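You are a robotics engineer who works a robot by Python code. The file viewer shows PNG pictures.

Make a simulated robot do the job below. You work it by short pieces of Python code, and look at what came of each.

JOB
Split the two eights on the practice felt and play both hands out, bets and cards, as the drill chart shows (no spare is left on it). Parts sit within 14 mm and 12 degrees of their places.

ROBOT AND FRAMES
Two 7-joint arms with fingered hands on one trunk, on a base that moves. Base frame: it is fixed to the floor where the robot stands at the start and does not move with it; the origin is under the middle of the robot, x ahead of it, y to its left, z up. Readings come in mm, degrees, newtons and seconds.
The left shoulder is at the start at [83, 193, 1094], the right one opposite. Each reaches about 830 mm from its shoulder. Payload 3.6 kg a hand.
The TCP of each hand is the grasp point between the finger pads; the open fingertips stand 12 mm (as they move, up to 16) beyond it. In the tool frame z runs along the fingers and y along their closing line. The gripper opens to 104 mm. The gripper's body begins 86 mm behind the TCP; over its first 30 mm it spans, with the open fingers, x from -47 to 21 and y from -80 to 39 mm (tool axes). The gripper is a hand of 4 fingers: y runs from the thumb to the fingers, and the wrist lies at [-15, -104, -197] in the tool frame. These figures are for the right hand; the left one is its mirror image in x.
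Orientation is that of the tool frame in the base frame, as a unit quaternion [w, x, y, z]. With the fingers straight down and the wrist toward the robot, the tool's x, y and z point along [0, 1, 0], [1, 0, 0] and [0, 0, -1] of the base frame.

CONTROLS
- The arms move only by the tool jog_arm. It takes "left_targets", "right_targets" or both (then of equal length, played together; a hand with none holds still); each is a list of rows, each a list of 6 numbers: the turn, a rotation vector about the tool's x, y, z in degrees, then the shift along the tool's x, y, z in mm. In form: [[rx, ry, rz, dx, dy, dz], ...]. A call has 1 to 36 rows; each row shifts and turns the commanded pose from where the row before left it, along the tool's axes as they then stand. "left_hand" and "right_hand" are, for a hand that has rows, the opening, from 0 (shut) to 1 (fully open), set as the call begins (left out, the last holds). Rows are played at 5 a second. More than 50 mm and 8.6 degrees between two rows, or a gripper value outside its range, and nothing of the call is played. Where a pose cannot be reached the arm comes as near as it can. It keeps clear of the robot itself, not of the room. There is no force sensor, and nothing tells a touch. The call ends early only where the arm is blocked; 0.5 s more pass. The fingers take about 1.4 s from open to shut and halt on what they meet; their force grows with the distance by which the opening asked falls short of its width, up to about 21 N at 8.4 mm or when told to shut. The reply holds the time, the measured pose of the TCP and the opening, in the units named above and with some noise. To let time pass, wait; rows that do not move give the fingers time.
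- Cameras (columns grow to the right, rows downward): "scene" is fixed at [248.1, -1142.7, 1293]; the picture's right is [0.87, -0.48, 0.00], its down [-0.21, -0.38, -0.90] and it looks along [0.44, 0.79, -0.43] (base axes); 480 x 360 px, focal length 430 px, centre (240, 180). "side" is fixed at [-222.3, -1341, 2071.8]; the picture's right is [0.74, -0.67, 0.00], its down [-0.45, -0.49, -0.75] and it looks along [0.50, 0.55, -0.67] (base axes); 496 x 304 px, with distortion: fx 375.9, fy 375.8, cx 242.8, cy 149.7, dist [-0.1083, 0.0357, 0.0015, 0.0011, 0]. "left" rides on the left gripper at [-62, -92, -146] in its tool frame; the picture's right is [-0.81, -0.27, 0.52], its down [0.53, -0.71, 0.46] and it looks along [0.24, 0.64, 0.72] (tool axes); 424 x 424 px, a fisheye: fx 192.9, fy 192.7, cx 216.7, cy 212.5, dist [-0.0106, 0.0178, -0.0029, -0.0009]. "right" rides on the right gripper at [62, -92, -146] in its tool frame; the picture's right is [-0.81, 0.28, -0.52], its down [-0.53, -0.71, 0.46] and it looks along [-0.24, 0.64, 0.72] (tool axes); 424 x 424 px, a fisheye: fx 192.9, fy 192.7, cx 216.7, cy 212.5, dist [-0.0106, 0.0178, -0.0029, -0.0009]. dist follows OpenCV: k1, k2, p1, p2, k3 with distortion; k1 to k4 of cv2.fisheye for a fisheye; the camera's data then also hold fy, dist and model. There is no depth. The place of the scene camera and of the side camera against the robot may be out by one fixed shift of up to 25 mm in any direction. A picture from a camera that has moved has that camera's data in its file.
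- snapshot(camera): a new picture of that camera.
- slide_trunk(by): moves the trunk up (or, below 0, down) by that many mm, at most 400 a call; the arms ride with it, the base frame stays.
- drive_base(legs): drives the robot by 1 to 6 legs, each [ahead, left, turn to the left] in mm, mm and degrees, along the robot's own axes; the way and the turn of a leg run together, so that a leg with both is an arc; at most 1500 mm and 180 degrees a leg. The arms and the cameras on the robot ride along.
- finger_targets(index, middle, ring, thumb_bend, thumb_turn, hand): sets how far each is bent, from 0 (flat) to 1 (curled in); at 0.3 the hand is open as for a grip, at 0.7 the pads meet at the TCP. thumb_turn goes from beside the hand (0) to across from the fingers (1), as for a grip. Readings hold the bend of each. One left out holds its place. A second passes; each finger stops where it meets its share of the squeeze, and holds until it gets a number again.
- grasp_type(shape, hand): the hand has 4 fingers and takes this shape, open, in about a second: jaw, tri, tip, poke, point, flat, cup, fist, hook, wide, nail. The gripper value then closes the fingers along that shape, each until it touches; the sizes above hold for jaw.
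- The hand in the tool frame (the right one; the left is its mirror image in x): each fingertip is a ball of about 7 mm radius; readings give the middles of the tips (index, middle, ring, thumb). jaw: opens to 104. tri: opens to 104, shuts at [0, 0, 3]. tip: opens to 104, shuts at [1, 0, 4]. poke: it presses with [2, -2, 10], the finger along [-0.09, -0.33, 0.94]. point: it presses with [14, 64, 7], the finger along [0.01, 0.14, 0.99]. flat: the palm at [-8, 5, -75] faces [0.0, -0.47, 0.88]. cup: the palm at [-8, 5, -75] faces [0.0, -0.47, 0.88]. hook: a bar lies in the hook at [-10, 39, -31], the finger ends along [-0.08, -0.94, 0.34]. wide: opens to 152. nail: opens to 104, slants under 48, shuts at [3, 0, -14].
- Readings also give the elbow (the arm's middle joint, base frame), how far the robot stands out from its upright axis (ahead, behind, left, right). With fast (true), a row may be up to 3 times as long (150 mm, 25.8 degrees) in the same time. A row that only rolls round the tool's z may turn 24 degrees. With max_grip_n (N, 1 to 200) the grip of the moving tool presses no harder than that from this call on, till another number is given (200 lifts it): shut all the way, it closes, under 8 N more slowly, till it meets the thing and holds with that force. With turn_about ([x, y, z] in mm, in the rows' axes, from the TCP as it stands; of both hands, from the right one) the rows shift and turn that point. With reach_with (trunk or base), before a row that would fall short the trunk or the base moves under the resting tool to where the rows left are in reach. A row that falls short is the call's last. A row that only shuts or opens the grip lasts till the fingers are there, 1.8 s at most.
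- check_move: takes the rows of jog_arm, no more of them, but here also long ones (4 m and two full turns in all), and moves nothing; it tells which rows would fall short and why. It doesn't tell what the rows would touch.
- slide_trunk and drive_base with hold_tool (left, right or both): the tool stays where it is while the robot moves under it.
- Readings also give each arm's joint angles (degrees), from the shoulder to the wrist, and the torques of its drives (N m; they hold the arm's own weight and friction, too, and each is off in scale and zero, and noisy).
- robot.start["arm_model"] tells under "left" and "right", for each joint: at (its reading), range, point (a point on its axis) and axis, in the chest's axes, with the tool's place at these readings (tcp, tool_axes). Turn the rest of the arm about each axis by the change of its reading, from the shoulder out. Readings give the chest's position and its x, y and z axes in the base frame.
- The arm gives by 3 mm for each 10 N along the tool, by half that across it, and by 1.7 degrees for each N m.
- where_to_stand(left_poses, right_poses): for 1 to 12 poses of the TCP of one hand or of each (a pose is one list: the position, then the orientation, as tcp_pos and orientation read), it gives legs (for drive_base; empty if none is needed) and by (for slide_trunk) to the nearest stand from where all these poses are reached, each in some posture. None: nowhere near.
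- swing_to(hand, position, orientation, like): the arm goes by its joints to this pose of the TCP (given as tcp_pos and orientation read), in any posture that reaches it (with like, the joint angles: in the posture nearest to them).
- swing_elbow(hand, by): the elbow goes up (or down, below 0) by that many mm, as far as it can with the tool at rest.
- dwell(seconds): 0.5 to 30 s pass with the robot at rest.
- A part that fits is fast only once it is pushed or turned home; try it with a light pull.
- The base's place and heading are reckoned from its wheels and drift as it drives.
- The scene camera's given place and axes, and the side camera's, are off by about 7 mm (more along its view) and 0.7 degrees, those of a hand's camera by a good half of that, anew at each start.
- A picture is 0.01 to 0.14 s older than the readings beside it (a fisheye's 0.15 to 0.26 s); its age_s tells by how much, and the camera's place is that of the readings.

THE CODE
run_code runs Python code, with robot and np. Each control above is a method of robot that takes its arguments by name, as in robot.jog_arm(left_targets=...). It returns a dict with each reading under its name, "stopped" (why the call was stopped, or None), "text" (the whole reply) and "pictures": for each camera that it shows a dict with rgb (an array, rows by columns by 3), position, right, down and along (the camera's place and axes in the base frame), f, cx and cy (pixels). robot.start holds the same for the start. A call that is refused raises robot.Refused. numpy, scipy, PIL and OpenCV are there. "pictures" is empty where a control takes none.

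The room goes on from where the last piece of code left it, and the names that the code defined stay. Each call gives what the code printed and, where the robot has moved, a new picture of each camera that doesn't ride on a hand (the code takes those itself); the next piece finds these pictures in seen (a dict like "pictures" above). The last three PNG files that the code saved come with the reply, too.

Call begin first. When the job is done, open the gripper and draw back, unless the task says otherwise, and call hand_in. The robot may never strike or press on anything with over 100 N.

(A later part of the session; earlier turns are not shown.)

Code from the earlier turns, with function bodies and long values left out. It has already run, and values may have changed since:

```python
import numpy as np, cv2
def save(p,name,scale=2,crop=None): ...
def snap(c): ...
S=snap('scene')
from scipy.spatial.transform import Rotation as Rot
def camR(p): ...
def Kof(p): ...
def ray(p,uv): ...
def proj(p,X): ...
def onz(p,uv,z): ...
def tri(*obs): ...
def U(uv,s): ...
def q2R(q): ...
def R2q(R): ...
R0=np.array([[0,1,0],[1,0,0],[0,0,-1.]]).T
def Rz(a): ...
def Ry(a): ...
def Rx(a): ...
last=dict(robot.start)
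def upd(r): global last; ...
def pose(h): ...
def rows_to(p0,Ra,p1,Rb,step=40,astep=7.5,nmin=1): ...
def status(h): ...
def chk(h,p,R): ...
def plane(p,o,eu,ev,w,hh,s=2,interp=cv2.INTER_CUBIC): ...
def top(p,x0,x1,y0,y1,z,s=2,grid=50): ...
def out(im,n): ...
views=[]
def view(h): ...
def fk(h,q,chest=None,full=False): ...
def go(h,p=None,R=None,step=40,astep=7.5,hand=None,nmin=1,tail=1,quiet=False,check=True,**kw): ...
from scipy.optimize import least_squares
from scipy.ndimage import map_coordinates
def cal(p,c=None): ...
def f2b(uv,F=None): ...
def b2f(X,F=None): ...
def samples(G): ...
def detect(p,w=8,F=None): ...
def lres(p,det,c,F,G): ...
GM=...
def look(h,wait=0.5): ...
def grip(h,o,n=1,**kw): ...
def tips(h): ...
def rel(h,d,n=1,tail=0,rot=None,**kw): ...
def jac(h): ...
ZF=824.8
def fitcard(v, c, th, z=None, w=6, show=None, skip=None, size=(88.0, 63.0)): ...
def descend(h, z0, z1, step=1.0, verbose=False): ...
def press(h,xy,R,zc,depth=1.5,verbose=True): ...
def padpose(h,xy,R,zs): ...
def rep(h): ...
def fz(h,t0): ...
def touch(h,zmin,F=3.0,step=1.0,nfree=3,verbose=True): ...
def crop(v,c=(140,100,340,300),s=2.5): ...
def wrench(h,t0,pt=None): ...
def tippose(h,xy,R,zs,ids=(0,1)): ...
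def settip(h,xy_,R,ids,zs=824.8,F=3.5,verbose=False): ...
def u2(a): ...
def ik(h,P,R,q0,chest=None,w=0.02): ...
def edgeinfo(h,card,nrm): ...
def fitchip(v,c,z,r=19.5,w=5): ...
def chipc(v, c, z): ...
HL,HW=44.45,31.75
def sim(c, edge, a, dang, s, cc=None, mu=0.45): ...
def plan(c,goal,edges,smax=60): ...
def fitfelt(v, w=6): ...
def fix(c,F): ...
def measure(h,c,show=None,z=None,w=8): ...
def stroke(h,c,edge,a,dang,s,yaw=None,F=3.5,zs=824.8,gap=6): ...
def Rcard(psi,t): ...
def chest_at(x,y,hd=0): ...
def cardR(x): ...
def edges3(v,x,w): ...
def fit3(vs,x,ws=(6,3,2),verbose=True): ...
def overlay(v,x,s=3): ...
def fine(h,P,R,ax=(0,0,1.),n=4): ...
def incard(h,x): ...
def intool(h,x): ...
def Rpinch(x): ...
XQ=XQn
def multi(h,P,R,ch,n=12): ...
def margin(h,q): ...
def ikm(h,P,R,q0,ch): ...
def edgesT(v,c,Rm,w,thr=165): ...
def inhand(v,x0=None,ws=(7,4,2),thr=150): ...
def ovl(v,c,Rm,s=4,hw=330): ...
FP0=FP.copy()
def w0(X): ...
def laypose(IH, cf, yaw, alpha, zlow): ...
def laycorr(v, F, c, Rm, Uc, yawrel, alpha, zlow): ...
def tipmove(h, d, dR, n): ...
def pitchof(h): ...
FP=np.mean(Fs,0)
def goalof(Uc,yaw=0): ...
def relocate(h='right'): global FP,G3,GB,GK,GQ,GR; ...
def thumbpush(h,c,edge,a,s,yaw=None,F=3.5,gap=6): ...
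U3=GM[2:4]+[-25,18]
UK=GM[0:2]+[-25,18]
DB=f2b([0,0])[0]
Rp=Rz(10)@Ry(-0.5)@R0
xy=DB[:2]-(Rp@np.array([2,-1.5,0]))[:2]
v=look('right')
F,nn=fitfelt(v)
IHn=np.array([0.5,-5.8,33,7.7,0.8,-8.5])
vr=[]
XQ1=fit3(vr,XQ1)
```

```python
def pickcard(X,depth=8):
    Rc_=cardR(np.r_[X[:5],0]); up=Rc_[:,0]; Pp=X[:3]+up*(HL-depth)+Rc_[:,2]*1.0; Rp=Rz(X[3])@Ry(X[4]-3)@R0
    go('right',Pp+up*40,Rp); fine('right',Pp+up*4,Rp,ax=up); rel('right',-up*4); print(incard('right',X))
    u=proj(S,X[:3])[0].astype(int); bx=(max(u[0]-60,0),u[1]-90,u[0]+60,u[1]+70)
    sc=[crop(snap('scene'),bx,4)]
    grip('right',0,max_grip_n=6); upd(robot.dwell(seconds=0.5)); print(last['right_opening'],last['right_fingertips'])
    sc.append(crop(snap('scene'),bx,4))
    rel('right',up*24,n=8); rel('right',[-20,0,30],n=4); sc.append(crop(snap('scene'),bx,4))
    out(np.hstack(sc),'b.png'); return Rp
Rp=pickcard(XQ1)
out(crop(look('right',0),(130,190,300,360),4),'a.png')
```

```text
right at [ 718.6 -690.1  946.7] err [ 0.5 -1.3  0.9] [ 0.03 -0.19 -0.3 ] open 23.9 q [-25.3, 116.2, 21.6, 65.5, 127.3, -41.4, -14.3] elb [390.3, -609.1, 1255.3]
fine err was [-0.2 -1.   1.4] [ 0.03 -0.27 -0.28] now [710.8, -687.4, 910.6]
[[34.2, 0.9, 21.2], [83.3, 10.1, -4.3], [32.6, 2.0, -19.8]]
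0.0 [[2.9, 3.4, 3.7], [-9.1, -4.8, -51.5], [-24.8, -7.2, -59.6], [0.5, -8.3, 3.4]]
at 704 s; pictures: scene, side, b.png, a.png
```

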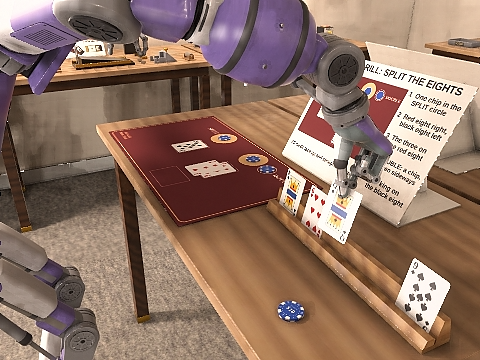

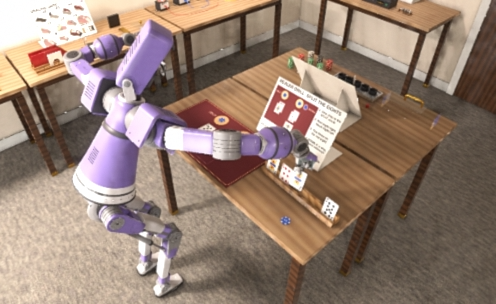

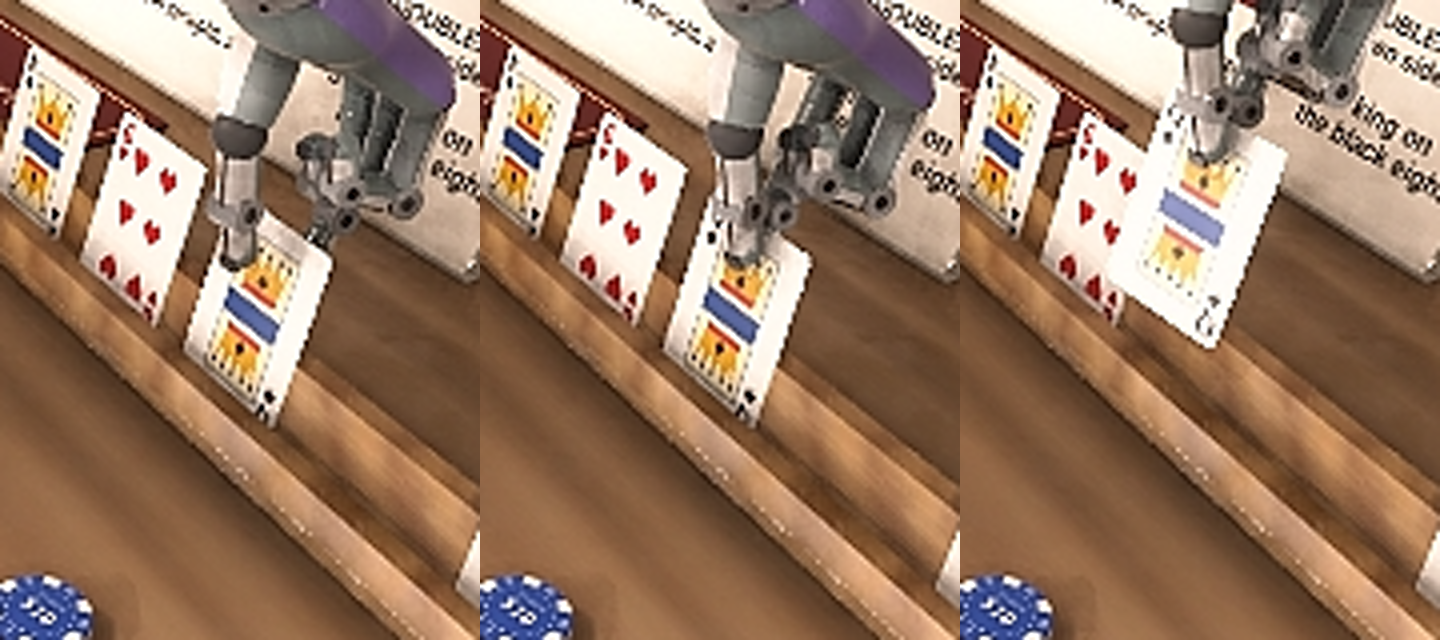

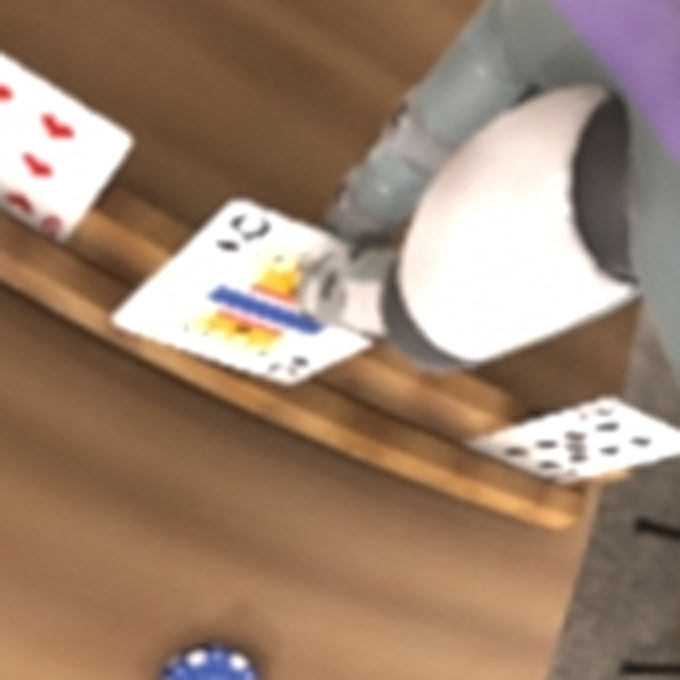

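```python
go('right',[660,-660,1040],Rp,step=25)
go('right',[600,-600,1040],Rz(30)@Ry(10)@R0,step=25)
upd(robot.drive_base(legs=[[-25,300,0]])); print(last['robot x, y, heading']); status('right')
go('right',[575,-240,990],Rz(85)@Ry(30)@R0,step=25,astep=6)
v=look('right'); IH,c,Rm=inhand(v,IHn); F,nn=fitfelt(v,w=9); print(F-FP,nn); FP=F
P,Rt=laypose(IH,f2b(GM[4:6])[0],FP[2]+90,27,825.3)
go('right',P+[0,0,35],Rt,step=20,astep=5)
v=look('right'); F,nn=fitfelt(v); print(F-FP,nn)
IH,c,Rm=inhand(v,IH); save(v,'a.png',2); out(ovl(v,c,Rm),'b.png')
```

```text
right at [ 661.9 -662.8 1042.8] err [ 1.9 -2.8  2.8] [ 0.08 -0.18  0.26] open 0.0 q [16.2, 112.4, -1.0, 85.5, 114.0, -52.8, -1.5] elb [307.6, -620.6, 1292.2]
right at [ 602.1 -598.4 1039.4] err [ 2.1  1.6 -0.6] [-0.14 -0.13  0.04] open 0.0 q [45.6, 105.7, -20.1, 99.8, 117.5, -62.5, -29.9] elb [257.8, -637.9, 1261.4]
[172.0, 156.5, -0.2]
right t 709.9 tcp [ 576.6 -302.7 1038.9] z [-0.146 -0.086 -0.986] y [ 0.856  0.489 -0.17 ] open 0.0 q [45.5, 105.6, -20.0, 99.7, 117.5, -62.5, -29.8] elb [230.9, -339.7, 1261.7]
right at [ 574.  -238.8  990.4] err [-1.   1.2  0.4] [-0.04  0.2  -0.04] open 0.0 q [-1.5, 116.1, 17.2, 106.0, 115.9, -68.4, -64.7] elb [324.8, -311.2, 1297.2]
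in hand [ 1.3 -5.6 36.   6.   1.5 -9.1] 39 0.08 pinch in card [33.2 -0.5  0. ]
[-1.42876348 -0.22269807 -0.05709252  0.        ] 22
right at [ 552.1 -194.9  897.1] err [-0.7  0.6  1.6] [-0.1  -0.21  0.05] open 0.0 q [-24.9, 135.6, 20.8, 125.4, 74.1, -59.8, -9.8] elb [432.1, -246.9, 1300.1]
[-0.14625921 -0.30302263 -0.23175601  0.        ] 14
in hand [ 2.7 -4.6 35.1  5.3  1.4 -9.7] 45 0.1 pinch in card [32.2  0.8 -0.8]
at 715 s; pictures: scene, side, a.png, b.png
```

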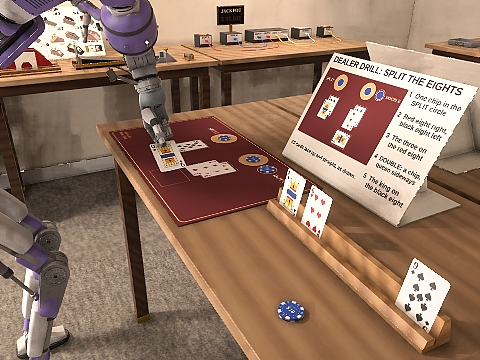

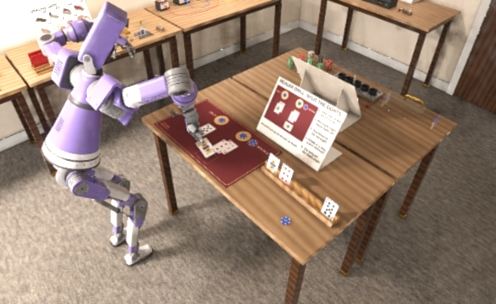

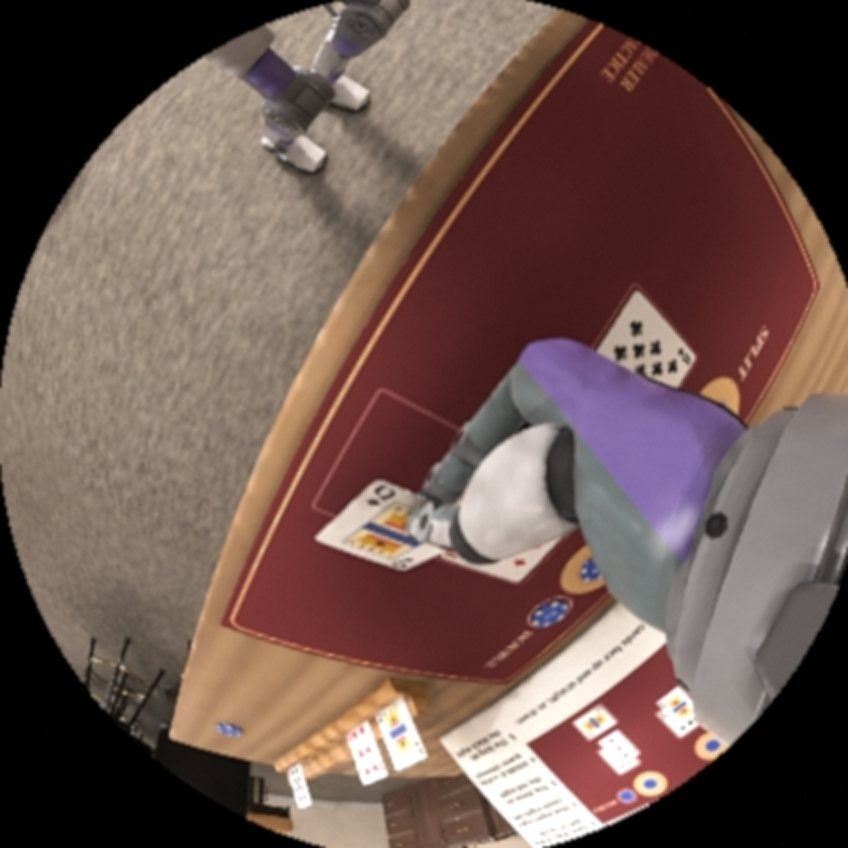

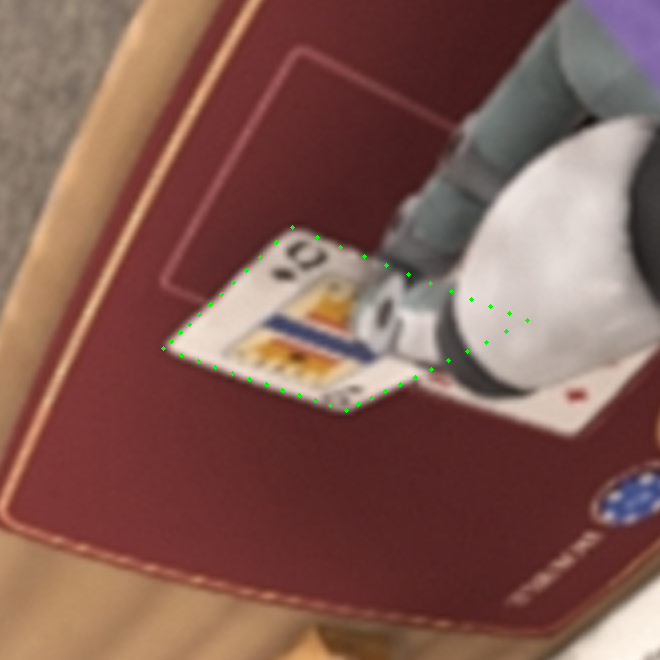

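```python
def laydown(Uc,yawrel,short=5,alpha=26,box=(135,115,255,205)):
    global IH
    Ua=np.array(Uc)+u2(yawrel)*short
    for zl,st in ((833,8),(825.3,3)):
        v=look('right'); F,nn=fitfelt(v); IH,c,Rm=inhand(v,IH); print((F-FP).round(1),nn)
        if nn<10: F=FP
        P,Rt=laycorr(v,F,c,Rm,Ua,yawrel,alpha,zl); go('right',P,Rt,step=st)
    v=look('right',0); ims=[crop(v,(110,160,290,320),3)]; sc=[crop(snap('scene'),box,5)]
    yaw=FP[2]+yawrel; ax=np.r_[u2(yaw+90),0]; fw=np.r_[u2(yaw),0]
    p,Rm=pose('right'); t=np.array([1.0,12.6,3.8]); T0=p+Rm@t; ang=pitchof('right')-33; rows=[[0.]*6]; pa,Ra=p,Rm
    dz=836.3-T0[2]
    for s,adv in ((.25,2.5),(.5,5),(.75,8),(1,13),(1,23),(1,33)):
        Rb=Rot.from_rotvec(-ax*ang*s,degrees=True).as_matrix()@Rm; pb=T0+fw*adv+[0,0,dz*s**1.3]-Rb@t
        rows+=rows_to(pa,Ra,pb,Rb,astep=8.5); pa,Ra=pb,Rb
    c=robot.check_move(right_targets=rows); assert c['text'].startswith('every'),c['text']
    upd(robot.jog_arm(right_targets=rows,right_hand=0.11)); print(tips('right').round(1))
    v=look('right'); ims.append(crop(v,(110,160,290,320),3)); sc.append(crop(snap('scene'),box,5))
    out(np.hstack(ims),'a.png'); out(np.hstack(sc),'b.png')
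    rel('right',fw*5+[0,0,30],n=2)
laydown(GM[4:6],90)
GQ=goalof(GM[4:6],90)
go('right',[600,-215,900],Rz(80)@Ry(20)@R0,quiet=True)
CQ=measure('right',GQ,'t.png',w=12); print(CQ-GQ)
```

```text
in hand [ 2.7 -4.6 35.   5.4  1.4 -9.7] 45 0.1 pinch in card [32.1  0.8 -0.8]
[-0.1 -0.2 -0.2  0. ] 14
free edge now [ 549.1 -266.   861.2] wanted [ 550.7 -262.6  833. ] turn [-1.5 -0.4 -0.7]
right at [ 554.5 -191.5  867.1] err [-0.1 -0.9 -0.1] [0.03 0.04 0.15] open 0.0 q [-34.5, 133.4, 27.6, 123.0, 68.5, -64.7, -6.8] elb [441.5, -256.3, 1261.3]
in hand [ 0.8 -5.5 37.   5.7  1.4 -8.9] 47 0.07 pinch in card [34.1 -1.  -0. ]
[ 0.6 -0.9 -0.3  0. ] 12
free edge now [ 552.3 -265.9  832.9] wanted [ 551.4 -263.   825.3] turn [0.3 0.5 0.3]
right at [ 553.4 -189.6  857.9] err [-0.3 -0.9 -1.8] [-0.04 -0.11  0.01] open 0.0 q [-35.9, 134.0, 27.7, 122.6, 68.0, -63.9, -6.6] elb [447.0, -250.1, 1260.1]
[[ 557.4 -154.2  836.1]
 [ 560.3 -142.4  889.2]
 [ 577.3 -141.5  899.3]
 [ 552.4 -176.9  851.9]]
card [ 553.8 -225.2   87.9] size [90.2 64.1] n [18 18 27 26] med res 0.07
[ 2.46533243 -1.35706567 -1.02813076]
at 725 s; pictures: scene, side, a.png, b.png, t.png
```

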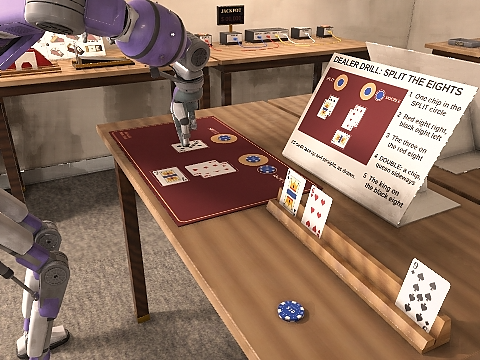

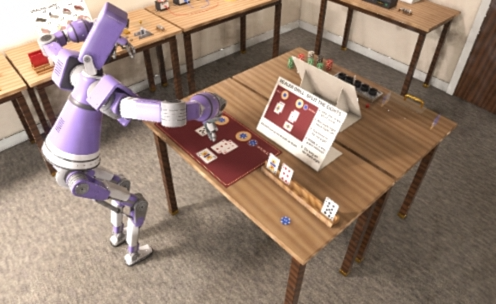

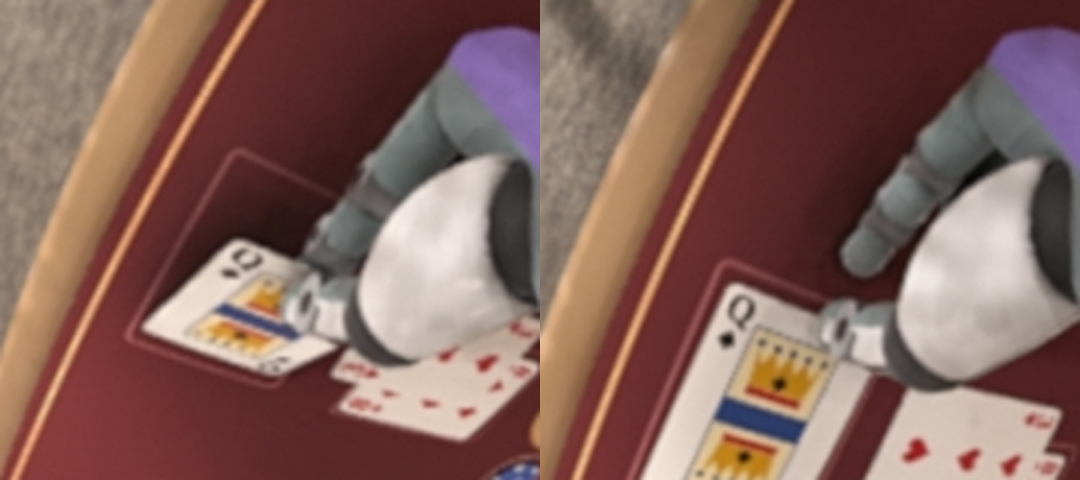

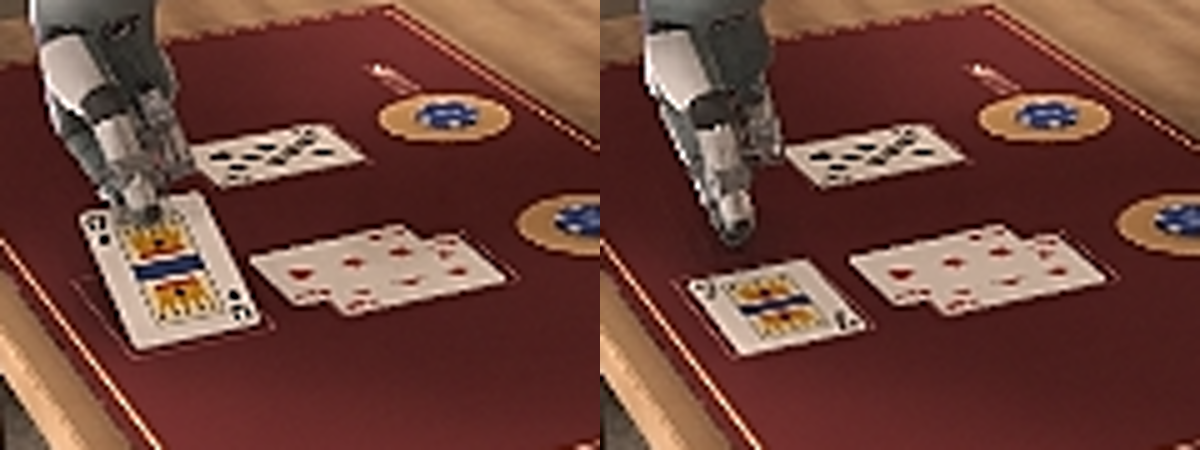

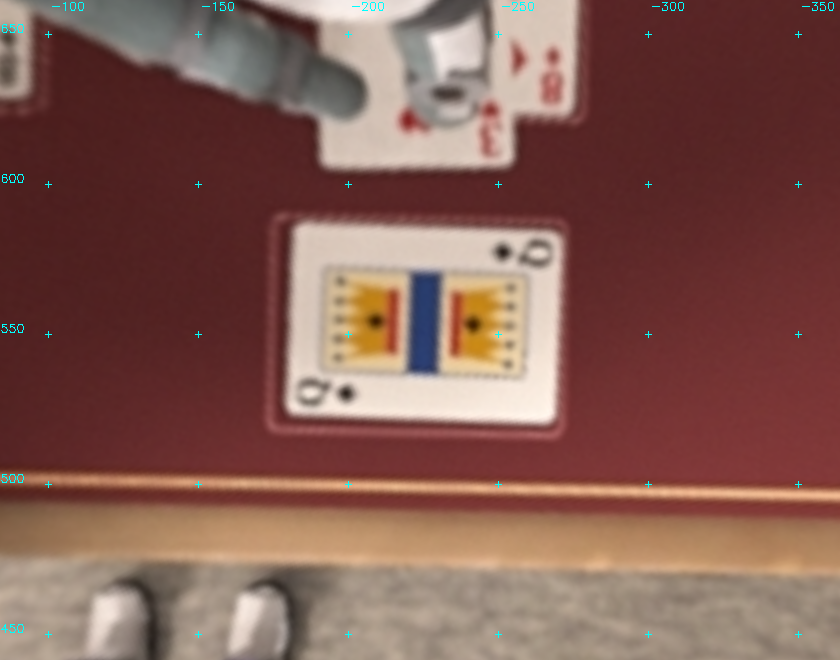

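```python
go('right',[600,-330,1040],Rz(20)@Ry(10)@R0)
upd(robot.drive_base(legs=[[35,-115,0]])); print(last['robot x, y, heading']); status('right')
grip('right',0.25,max_grip_n=200)
XK=np.r_[XQ1[:3]+np.r_[u2(XQ1[3]+90)*170,0],XQ1[3:]]; print(XK)
vr=[]
for P,Rr in (([670,-520,1000],Rz(-20)@R0),([610,-560,965],Rz(-25)@R0),([630,-570,960],Rz(0)@Ry(-10)@R0),([712,-540,975],Rpinch(XK))):
    go('right',P,Rr); vr.append(look('right'))
XK=fit3(vr,XK)
out(np.hstack([overlay(v,XK) for v in vr[1:]]),'m.png')
```

```text
right at [ 602.2 -325.  1040.4] err [2.2 5.  0.4] [-0.5   0.46 -0.42] open 12.4 q [3.5, 90.6, 36.7, 93.4, 98.6, -77.4, -16.4] elb [261.3, -350.2, 1187.2]
[208.1, 40.5, -0.4]
right t 729.4 tcp [ 638.9 -441.2 1040. ] z [-0.166 -0.064 -0.984] y [ 0.925  0.337 -0.178] open 12.4 q [3.7, 90.2, 36.9, 93.5, 98.5, -77.5, -16.6] elb [300.5, -466.4, 1186.5]
[ 7.12083500e+02 -5.17998374e+02  8.71496753e+02 -4.01279926e+00
  1.28419907e+01 -3.00844869e-01]
right at [ 669.4 -519.9  999.6] err [-0.6  0.1 -0.4] [ 0.16 -0.03 -0.11] open 25.5 q [3.0, 83.1, 34.3, 93.4, 71.7, -65.2, 20.9] elb [282.9, -464.4, 1148.6]
right at [ 615.4 -559.3  966.3] err [5.4 0.7 1.3] [0.   0.   0.09] open 25.5 q [-0.8, 69.2, 45.6, 95.2, 63.3, -71.0, 14.7] elb [243.6, -452.1, 1088.4]
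right at [ 625.  -568.   956.9] err [-5.   2.  -3.1] [-0.01  0.1   0.08] open 25.5 q [4.2, 64.8, 45.5, 84.2, 83.7, -63.4, -26.5] elb [245.0, -442.7, 1068.1]
right at [ 713.2 -540.3  975.1] err [ 1.2 -0.3  0.1] [-0.05  0.08 -0.06] open 25.5 q [-22.3, 116.2, 21.7, 57.8, 130.2, -51.8, -20.7] elb [402.4, -425.1, 1252.6]
fit [ 7.107e+02 -5.175e+02  8.718e+02 -3.700e+00  1.330e+01 -2.000e-01] bias 0.38 [47, 48, 48, 48] 0.08 [ 0.7 -0.2  0.7  0.   0.4 -0.2 -0.3  0.4 -0.3 -0.1 -1.1  0.1]
at 739 s; pictures: scene, side, m.png
```

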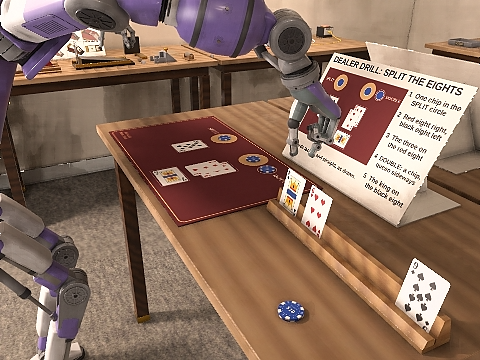

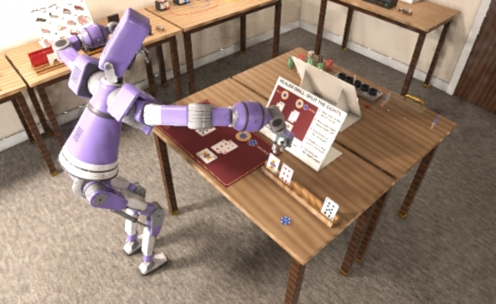

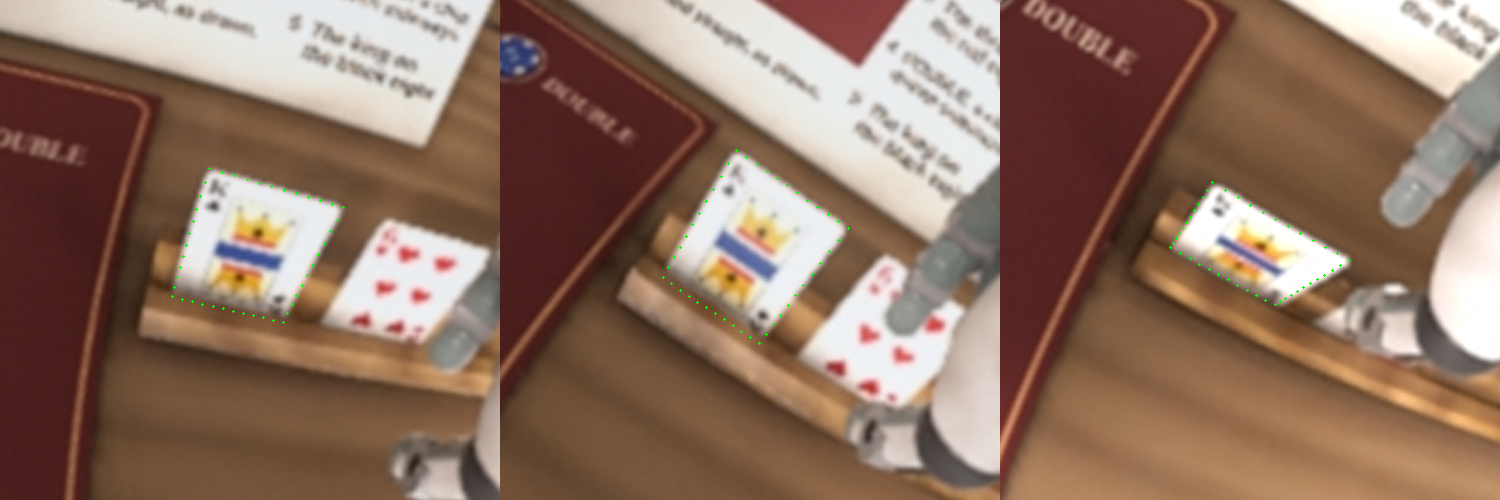

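```python
Rp=pickcard(XK)
out(crop(look('right',0),(130,190,300,360),4),'a.png')
```

```text
right at [ 727.4 -517.9  945.1] err [-1.8  0.8 -0.8] [ 0.23  0.12 -0.03] open 25.5 q [-24.7, 116.1, 21.8, 63.4, 128.9, -43.8, -17.1] elb [405.5, -430.5, 1243.2]
fine err was [-0.3 -3.   1.3] [-0.04 -0.26 -0.01] now [722.1, -518.4, 911.1]
[[35.1, -2.4, 19.4], [83.5, 6.4, -8.0], [33.4, -1.9, -21.4]]
0.0 [[3.0, 3.0, 4.6], [-8.2, -3.4, -51.5], [-25.2, -6.1, -61.0], [0.7, -7.8, 2.4]]
at 750 s; pictures: scene, side, b.png, a.png
```

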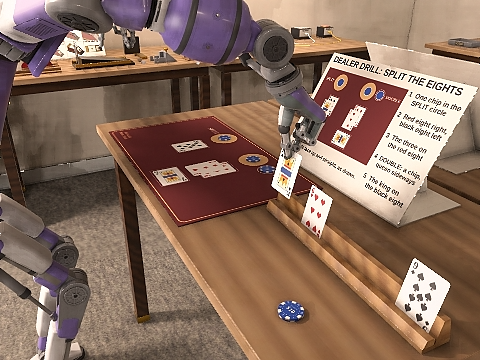

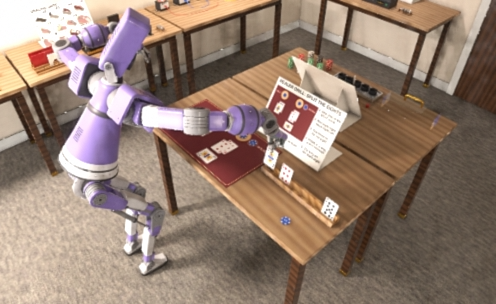

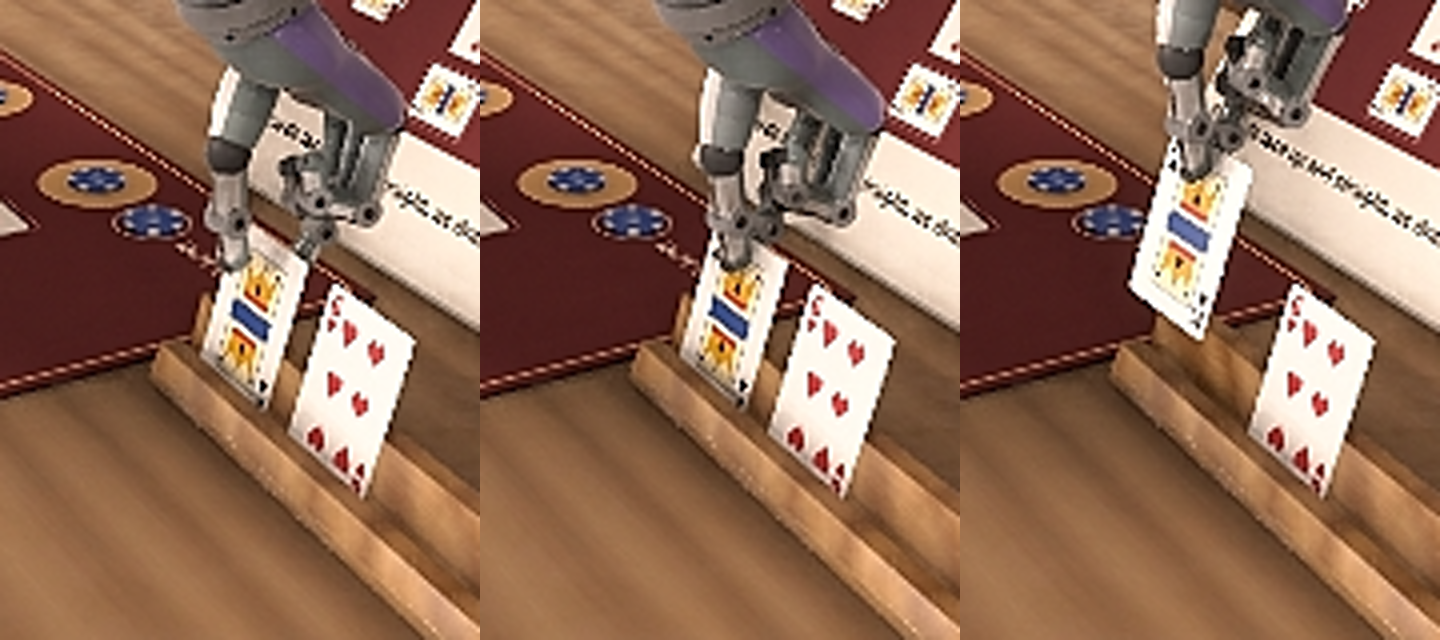

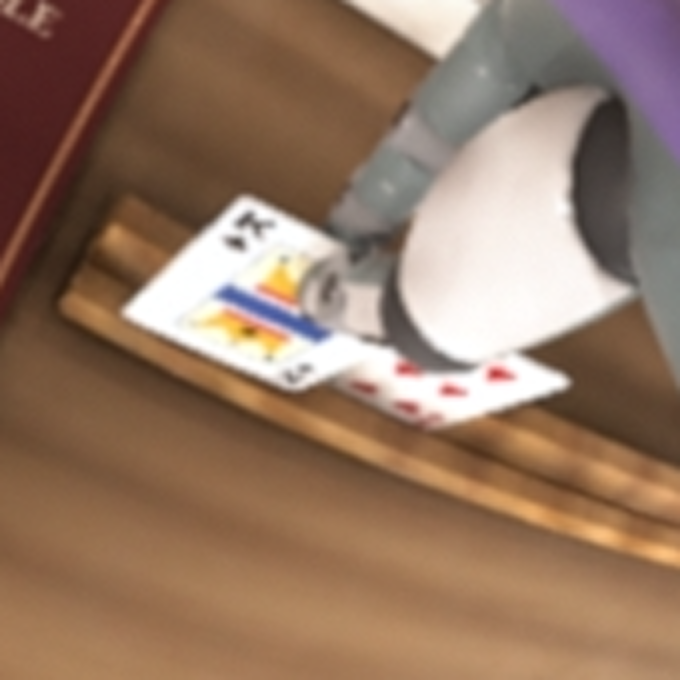

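```python
go('right',[670,-490,1040],Rp,step=25)
go('right',[570,-430,1040],Rz(-10)@Ry(15)@R0,step=25)
upd(robot.drive_base(legs=[[-5,80,0],[0,0,30]])); print(last['robot x, y, heading']); status('right')
go('right',[720,-90,980],Rz(0)@Ry(35)@R0,step=25,astep=5)
v=look('right'); IH,c,Rm=inhand(v,IHn); F,nn=fitfelt(v,w=9); print(F-FP,nn)
out(top(v,500,850,-330,100,ZF,2.5),'t.png')
if nn>=10: FP=F
P,Rt=laypose(IH,f2b(UK)[0],FP[2],27,825.3)
go('right',P+[0,0,35],Rt,step=20,astep=5)
v=look('right'); F,nn=fitfelt(v); print(F-FP,nn)
IH,c,Rm=inhand(v,IH); save(v,'a.png',2); out(ovl(v,c,Rm),'b.png')
```

```text
right at [ 668.4 -492.4 1037.1] err [-1.6 -2.4 -2.9] [0.09 0.12 0.15] open 0.0 q [16.2, 109.5, 2.0, 83.3, 111.5, -56.7, -2.7] elb [316.9, -444.4, 1273.7]
right at [ 573.1 -425.5 1042.5] err [3.1 4.5 2.5] [-0.17 -0.06 -0.53] open 0.0 q [50.0, 120.0, -31.0, 112.3, 107.0, -54.4, 18.6] elb [239.2, -430.1, 1319.0]
[200.0, 121.3, 30.6]
right t 756.5 tcp [ 756.6  -88.6 1042.8] z [-0.24  -0.092 -0.966] y [ 0.905  0.34  -0.257] open 0.0 q [49.9, 120.0, -30.9, 112.3, 106.9, -54.4, 18.6] elb [475.2, -265.4, 1321.8]
right at [721.  -87.9 978.2] err [ 1.   2.1 -1.8] [-0.23 -0.1  -0.18] open 0.0 q [31.4, 115.7, -22.8, 107.5, 109.5, -64.9, 38.4] elb [518.7, -243.7, 1305.7]
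in hand [ 0.2 -5.6 37.7  5.5 -5.3 -2.5] 33 0.14 pinch in card [34.8  2.3  0.1]
[0. 0. 0. 0.] 0
right at [675.2 -48.5 895.9] err [-2.4  1.7 -0.1] [ 0.33  0.08 -0.08] open 0.0 q [-9.9, 108.6, 5.9, 97.3, 119.6, -71.0, 40.6] elb [577.7, -217.8, 1240.4]
[0. 0. 0. 0.] 0
in hand [-1.4 -4.6 35.6  4.8 -0.  -4.9] 45 0.07 pinch in card [32.7 -2.5 -0.1]
at 761 s; pictures: scene, side, t.png, a.png, b.png
```

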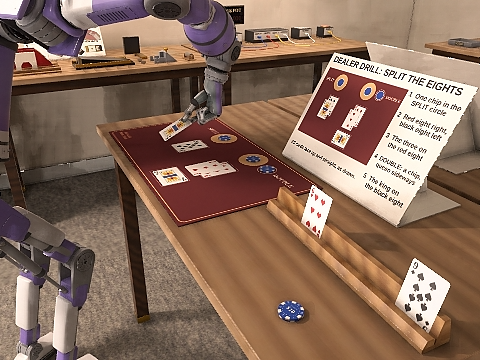

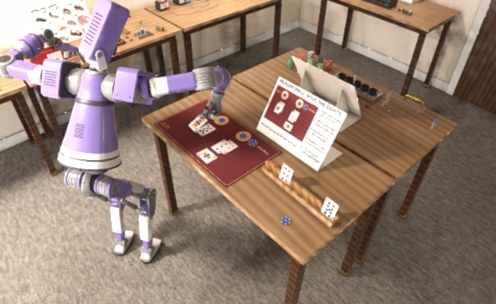

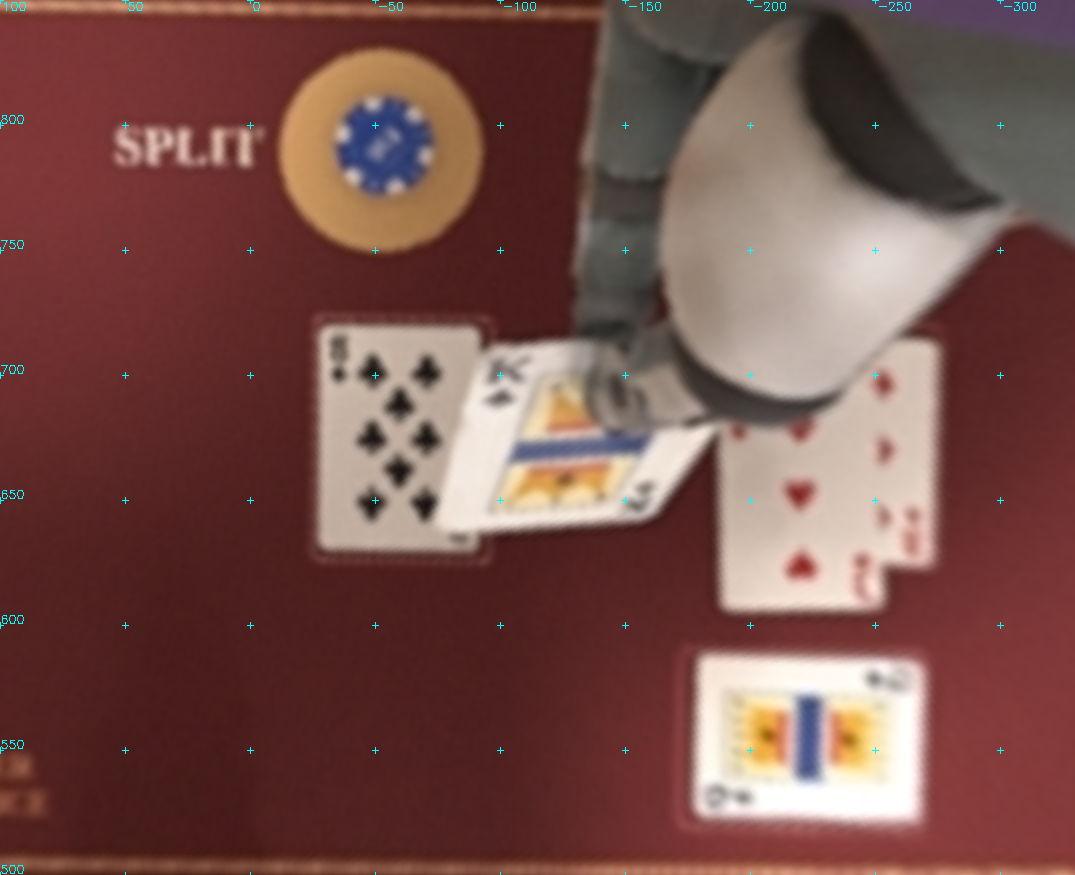

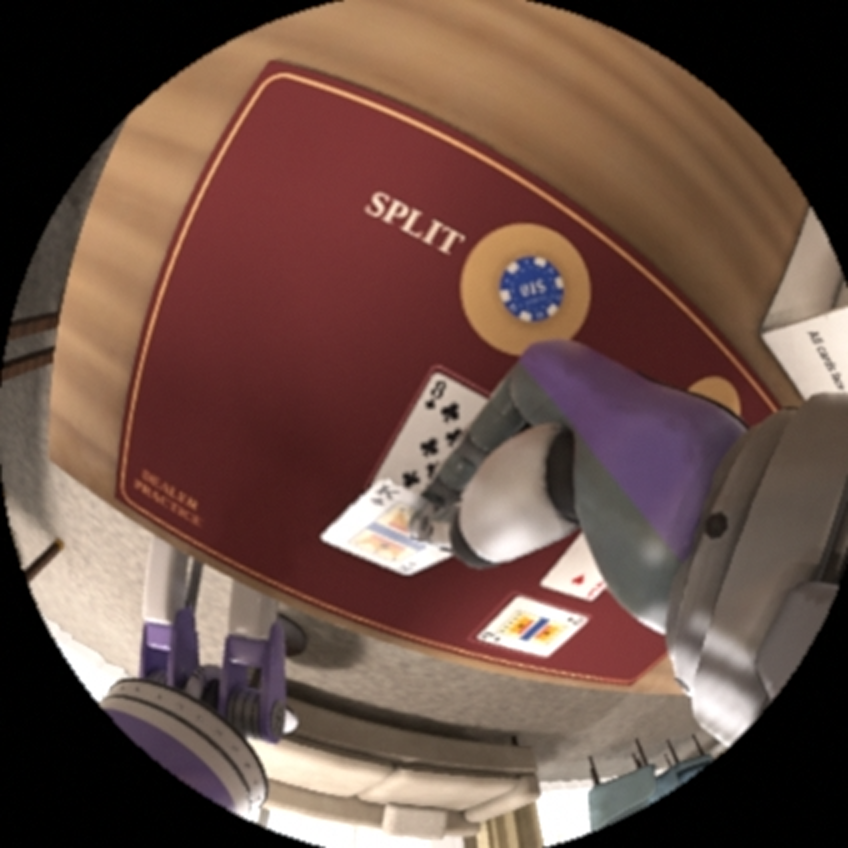

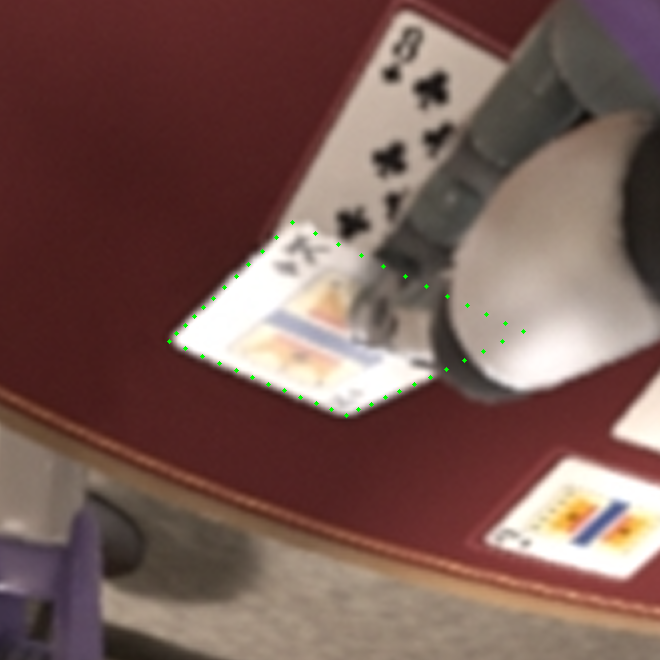

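```python
BG=np.array([54.,-283.,456.,-129.,252.,72.,40.])  # far u, near u, left v, right v, split v, bet v, circle r
def samp2(G):
    P=[];N=[];K=[]
    for t in np.arange(-110,440,12): P+= [[G[0],t],[G[1],t]];N+=[[1,0],[-1,0]];K+=[0,0]
    for t in np.arange(-260,35,12): P+= [[t,G[2]],[t,G[3]]];N+=[[0,1],[0,-1]];K+=[0,0]
    for vc_ in (G[4],G[5]):
        for a in range(0,360,10):
            if vc_==G[5] and abs(a-270)<35: continue
            P.append(np.array([0,vc_])+u2(a)*G[6]);N.append(u2(a));K.append(1)
    return np.array(P,float),np.array(N,float),np.array(K)
def det2(v,F,w):
    P,N,K=samp2(BG); s=np.arange(-w-5,w+5.01,.25); T=np.c_[-N[:,1],N[:,0]]; tt=np.linspace(-2,2,3)
    uv=P[:,None,None]+s[None,:,None,None]*N[:,None,None]+tt[None,None,:,None]*T[:,None,None]
    m=proj(v,f2b(uv.reshape(-1,2),F)); im=v['rgb'].astype(float)
    col=np.stack([map_coordinates(im[...,c],[m[:,1],m[:,0]],order=3) for c in range(3)],-1).reshape(len(P),len(s),3,3).mean(2)
    red=lambda c:c[0]>1.55*c[1] and c[0]>40 and abs(c[1]-c[2])<14
    idx=[];px=[]
    for i in range(len(P)):
        g=col[i,:,1]
        if K[i]==0:
            sc=g[16:-16]-np.maximum(g[:-32],g[32:]); j=np.argmax(sc)+16
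            if sc.max()<25 or not red(col[i,j-16]) or col[i,j,0]<1.2*col[i,j,1]: continue
            b=max(g[j-16],g[j+16]); ww=np.clip(g[j-16:j+17]-(b+.4*(g[j]-b)),0,None); s0=(ww*s[j-16:j+17]).sum()/ww.sum()
        else:
            if not(red(col[i,-1]) and col[i,0,0]>1.4*col[i,0,2] and g[0]>g[-1]+40): continue
            lv=(g[0]+g[-1])/2; j=np.argmax(g<lv); s0=s[j]
        u=proj(v,f2b(P[i]+s0*N[i],F))[0]
        if np.hypot(u[0]-212,u[1]-212)>200 or np.linalg.norm(f2b(P[i],F)[0]-v['position'])>480: continue
        idx.append(i);px.append(u)
    return np.array(idx,int),np.array(px).reshape(-1,2)
def res2(v,d,F,G):
    P,N,K=samp2(G);X=onz(v,d[1],F[3]); dist=np.linalg.norm(X-v['position'],axis=1)
    return ((b2f(X,F)-P[d[0]])*N[d[0]]).sum(1)*(250/dist)**2
vs=[cal(p) for p in views[:20]]
for w in (8,3):
    ds=[det2(p,FP0,w) for p in vs]
    so=least_squares(lambda G:np.concatenate([res2(p,d,FP0,G) for p,d in zip(vs,ds) if len(d[0])]),BG,loss='cauchy',f_scale=.5); BG=so.x; print(BG.round(1),np.median(abs(so.fun)).round(2),len(so.fun))
def fitfelt(v,w=6):
    F=FP.copy()
    for ww in (w,3):
        d=det2(v,F,ww)
        so=least_squares(lambda x:np.r_[res2(v,d,np.r_[x,FP[3]],BG),(x-FP[:3])*[.1,.1,.5]],F[:3],loss='cauchy',f_scale=.5); F[:3]=so.x
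    return F,len(d[0])
F,nn=fitfelt(v,8); print(F-FP,nn); FP=F; print(FP-FP0)
F,nn=fitfelt(cal(views[-2]),8); print(F-FP,nn)
```

```text
[  56.3 -286.4  462.3 -138.7  251.5   71.6   40.3] 0.29 1072
[  56.3 -286.4  462.3 -140.   251.3   71.5   40.3] 0.3 1414
[4.41933584 3.04360858 0.2239528  0.        ] 129
[2.70197684 0.65258978 0.12203091 0.        ]
[-1.07154166  1.09015255 -0.03894572  0.        ] 112
at 761 s; pictures: none, as the robot has not moved
```

```python
laydown(UK,0,short=6,alpha=27,box=(140,100,260,190))
GK=goalof(UK)
go('right',[690,-90,900],Rz(0)@Ry(15)@R0,quiet=True)
CK=measure('right',GK,'t.png',w=10); print(CK-GK)
```

```text
in hand [-1.4 -4.5 36.3  4.5 -0.1 -4.8] 45 0.07 pinch in card [33.4 -2.5 -0.1]
[-0.1  0.  -0.   0. ] 129
free edge now [603.3 -40.8 859.3] wanted [612.8 -42.7 833. ] turn [-4.8  1.1  3.7]
right at [688.5 -45.8 869. ] err [ 2.8 -3.1  0.8] [-0.09  0.11  0.28] open 0.0 q [-25.9, 117.1, 13.4, 91.5, 122.6, -67.7, 37.7] elb [617.1, -176.9, 1245.8]
in hand [-0.6 -5.7 35.3  6.1  0.8 -4.7] 45 0.07 pinch in card [32.5 -2.1  0.2]
[-1.1 -0.2 -0.2  0. ] 102
free edge now [615.  -44.6 836.2] wanted [612.4 -42.5 825.3] turn [-0.3 -1.6  0.7]
right at [683.8 -42.4 860. ] err [-1.   0.5  0. ] [ 0.01 -0.03 -0.08] open 0.0 q [-25.8, 117.1, 12.8, 93.8, 120.6, -65.0, 39.8] elb [615.3, -174.6, 1243.1]
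[[720.4 -45.  835.5]
 [733.3 -52.3 888.1]
 [734.6 -67.4 897.9]
 [698.7 -42.3 850.9]]
card [ 6.486e+02 -4.250e+01  4.000e-01] size [89.7 64.2] n [ 4 18 26  5] med res 0.04
[-1.77555517 -0.79607564  1.19685974]
at 770 s; pictures: scene, side, a.png, b.png, t.png
```

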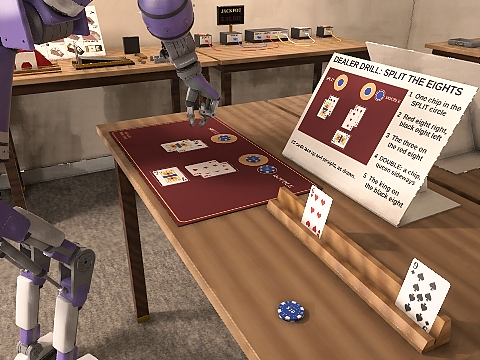

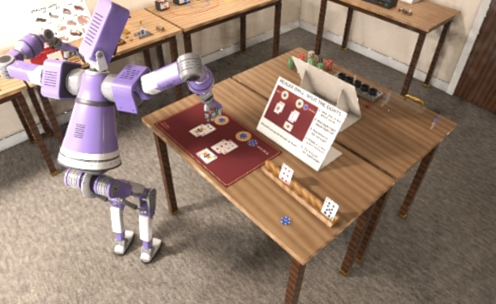

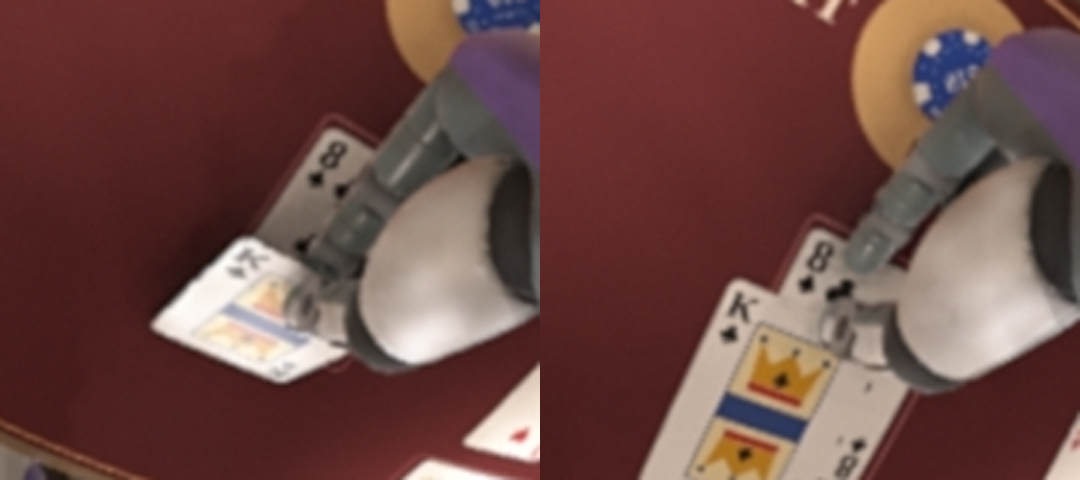

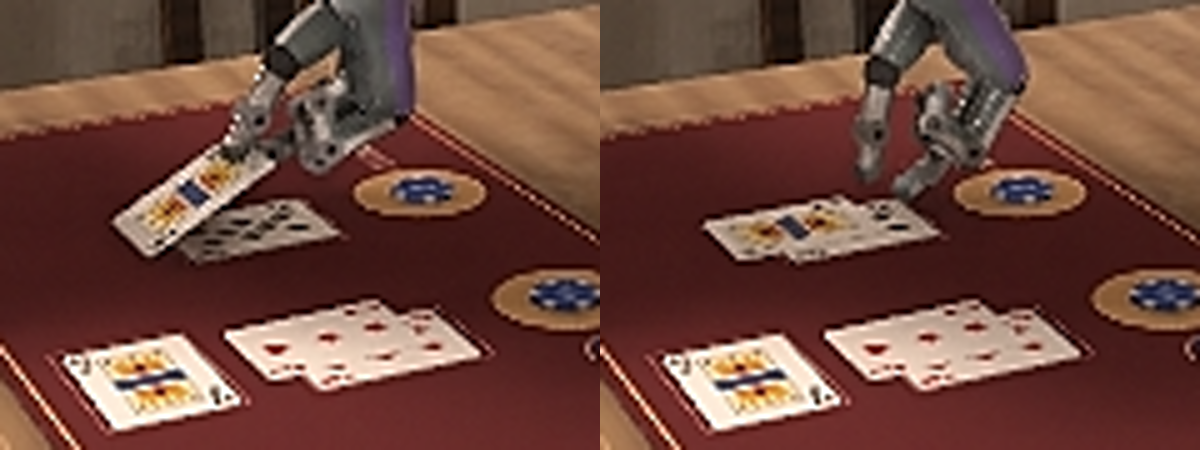

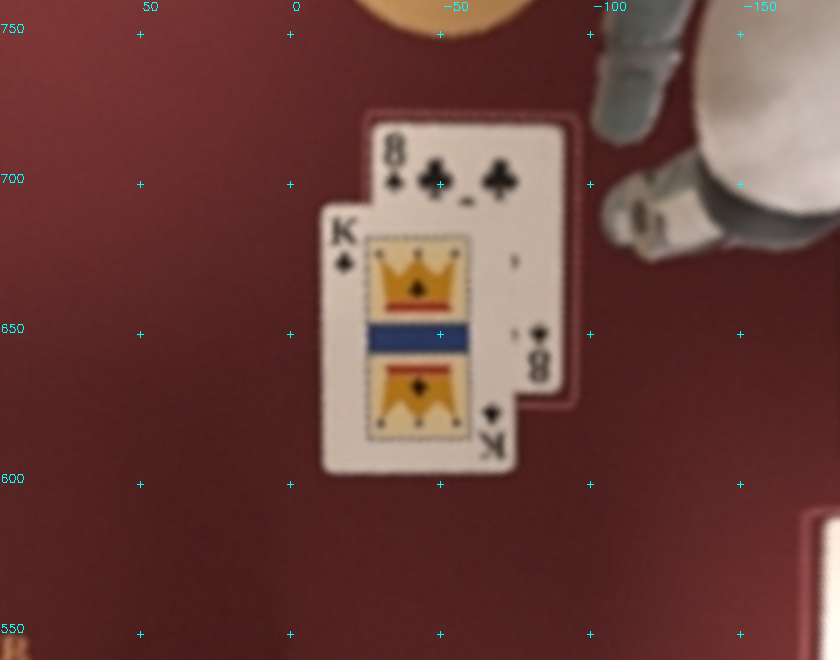

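```python
go('right',[760,-330,1000],Rz(15)@Ry(15)@R0,step=30)
v=look('right'); F,nn=fitfelt(v); print((F-FP).round(1),nn)
out(top(v,480,860,-400,60,ZF+1,3,grid=0),'t.png')
for n,Uc,yw in (('black8',GM[0:2],0),('king',UK,0),('red8',GM[2:4],0),('three',U3,0),('queen',GM[4:6],90)):
    g=np.r_[f2b(Uc,F)[0,:2],F[2]+yw]; c=fitcard(v,g[:2],g[2],w=5); print(n,(c-g).round(1))
for n,vv in (('split',251.3),('bet',71.5),('double',0)):
    g=f2b([0,vv],F)[0,:2]; print(n,(chipc(v,g,828.1)-g).round(1))
```

```text
right at [ 760.  -333.4 1001. ] err [ 0.  -3.4  1. ] [ 0.32 -0.28  0.21] open 12.2 q [68.1, 118.7, -66.5, 78.2, 127.3, -54.6, -28.4] elb [439.4, -292.9, 1282.8]
[-0.7  0.  -0.1  0. ] 131
card [ 6.76e+02 -5.95e+01 -6.00e-01] size [88.6 63.6] n [15  0  4  0] med res 0.08
black8 [0.5 2.  0.3]
card [647.8 -41.5  -4.1] size [88.6 63.6] n [3 0 1 0] med res 0.0
king [-3.   1.5 -3.2]
card [ 670.3 -242.3   -2. ] size [90.2 64.6] n [16 10  3 26] med res 0.09
red8 [-2.2 -1.2 -1.1]
card [ 651.5 -220.3    1. ] size [89.8 64.4] n [ 5 18 16  9] med res 0.1
three [3.7 2.5 1.9]
card [ 555.4 -224.    88.2] size [90.2 64.6] n [18 18 27 27] med res 0.09
queen [ 0.5 -2.6 -0.9]
split [ 1.4 -1.6]
bet [-0.2  0.1]
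double [-0.7 -1. ]
at 773 s; pictures: scene, side, t.png
```

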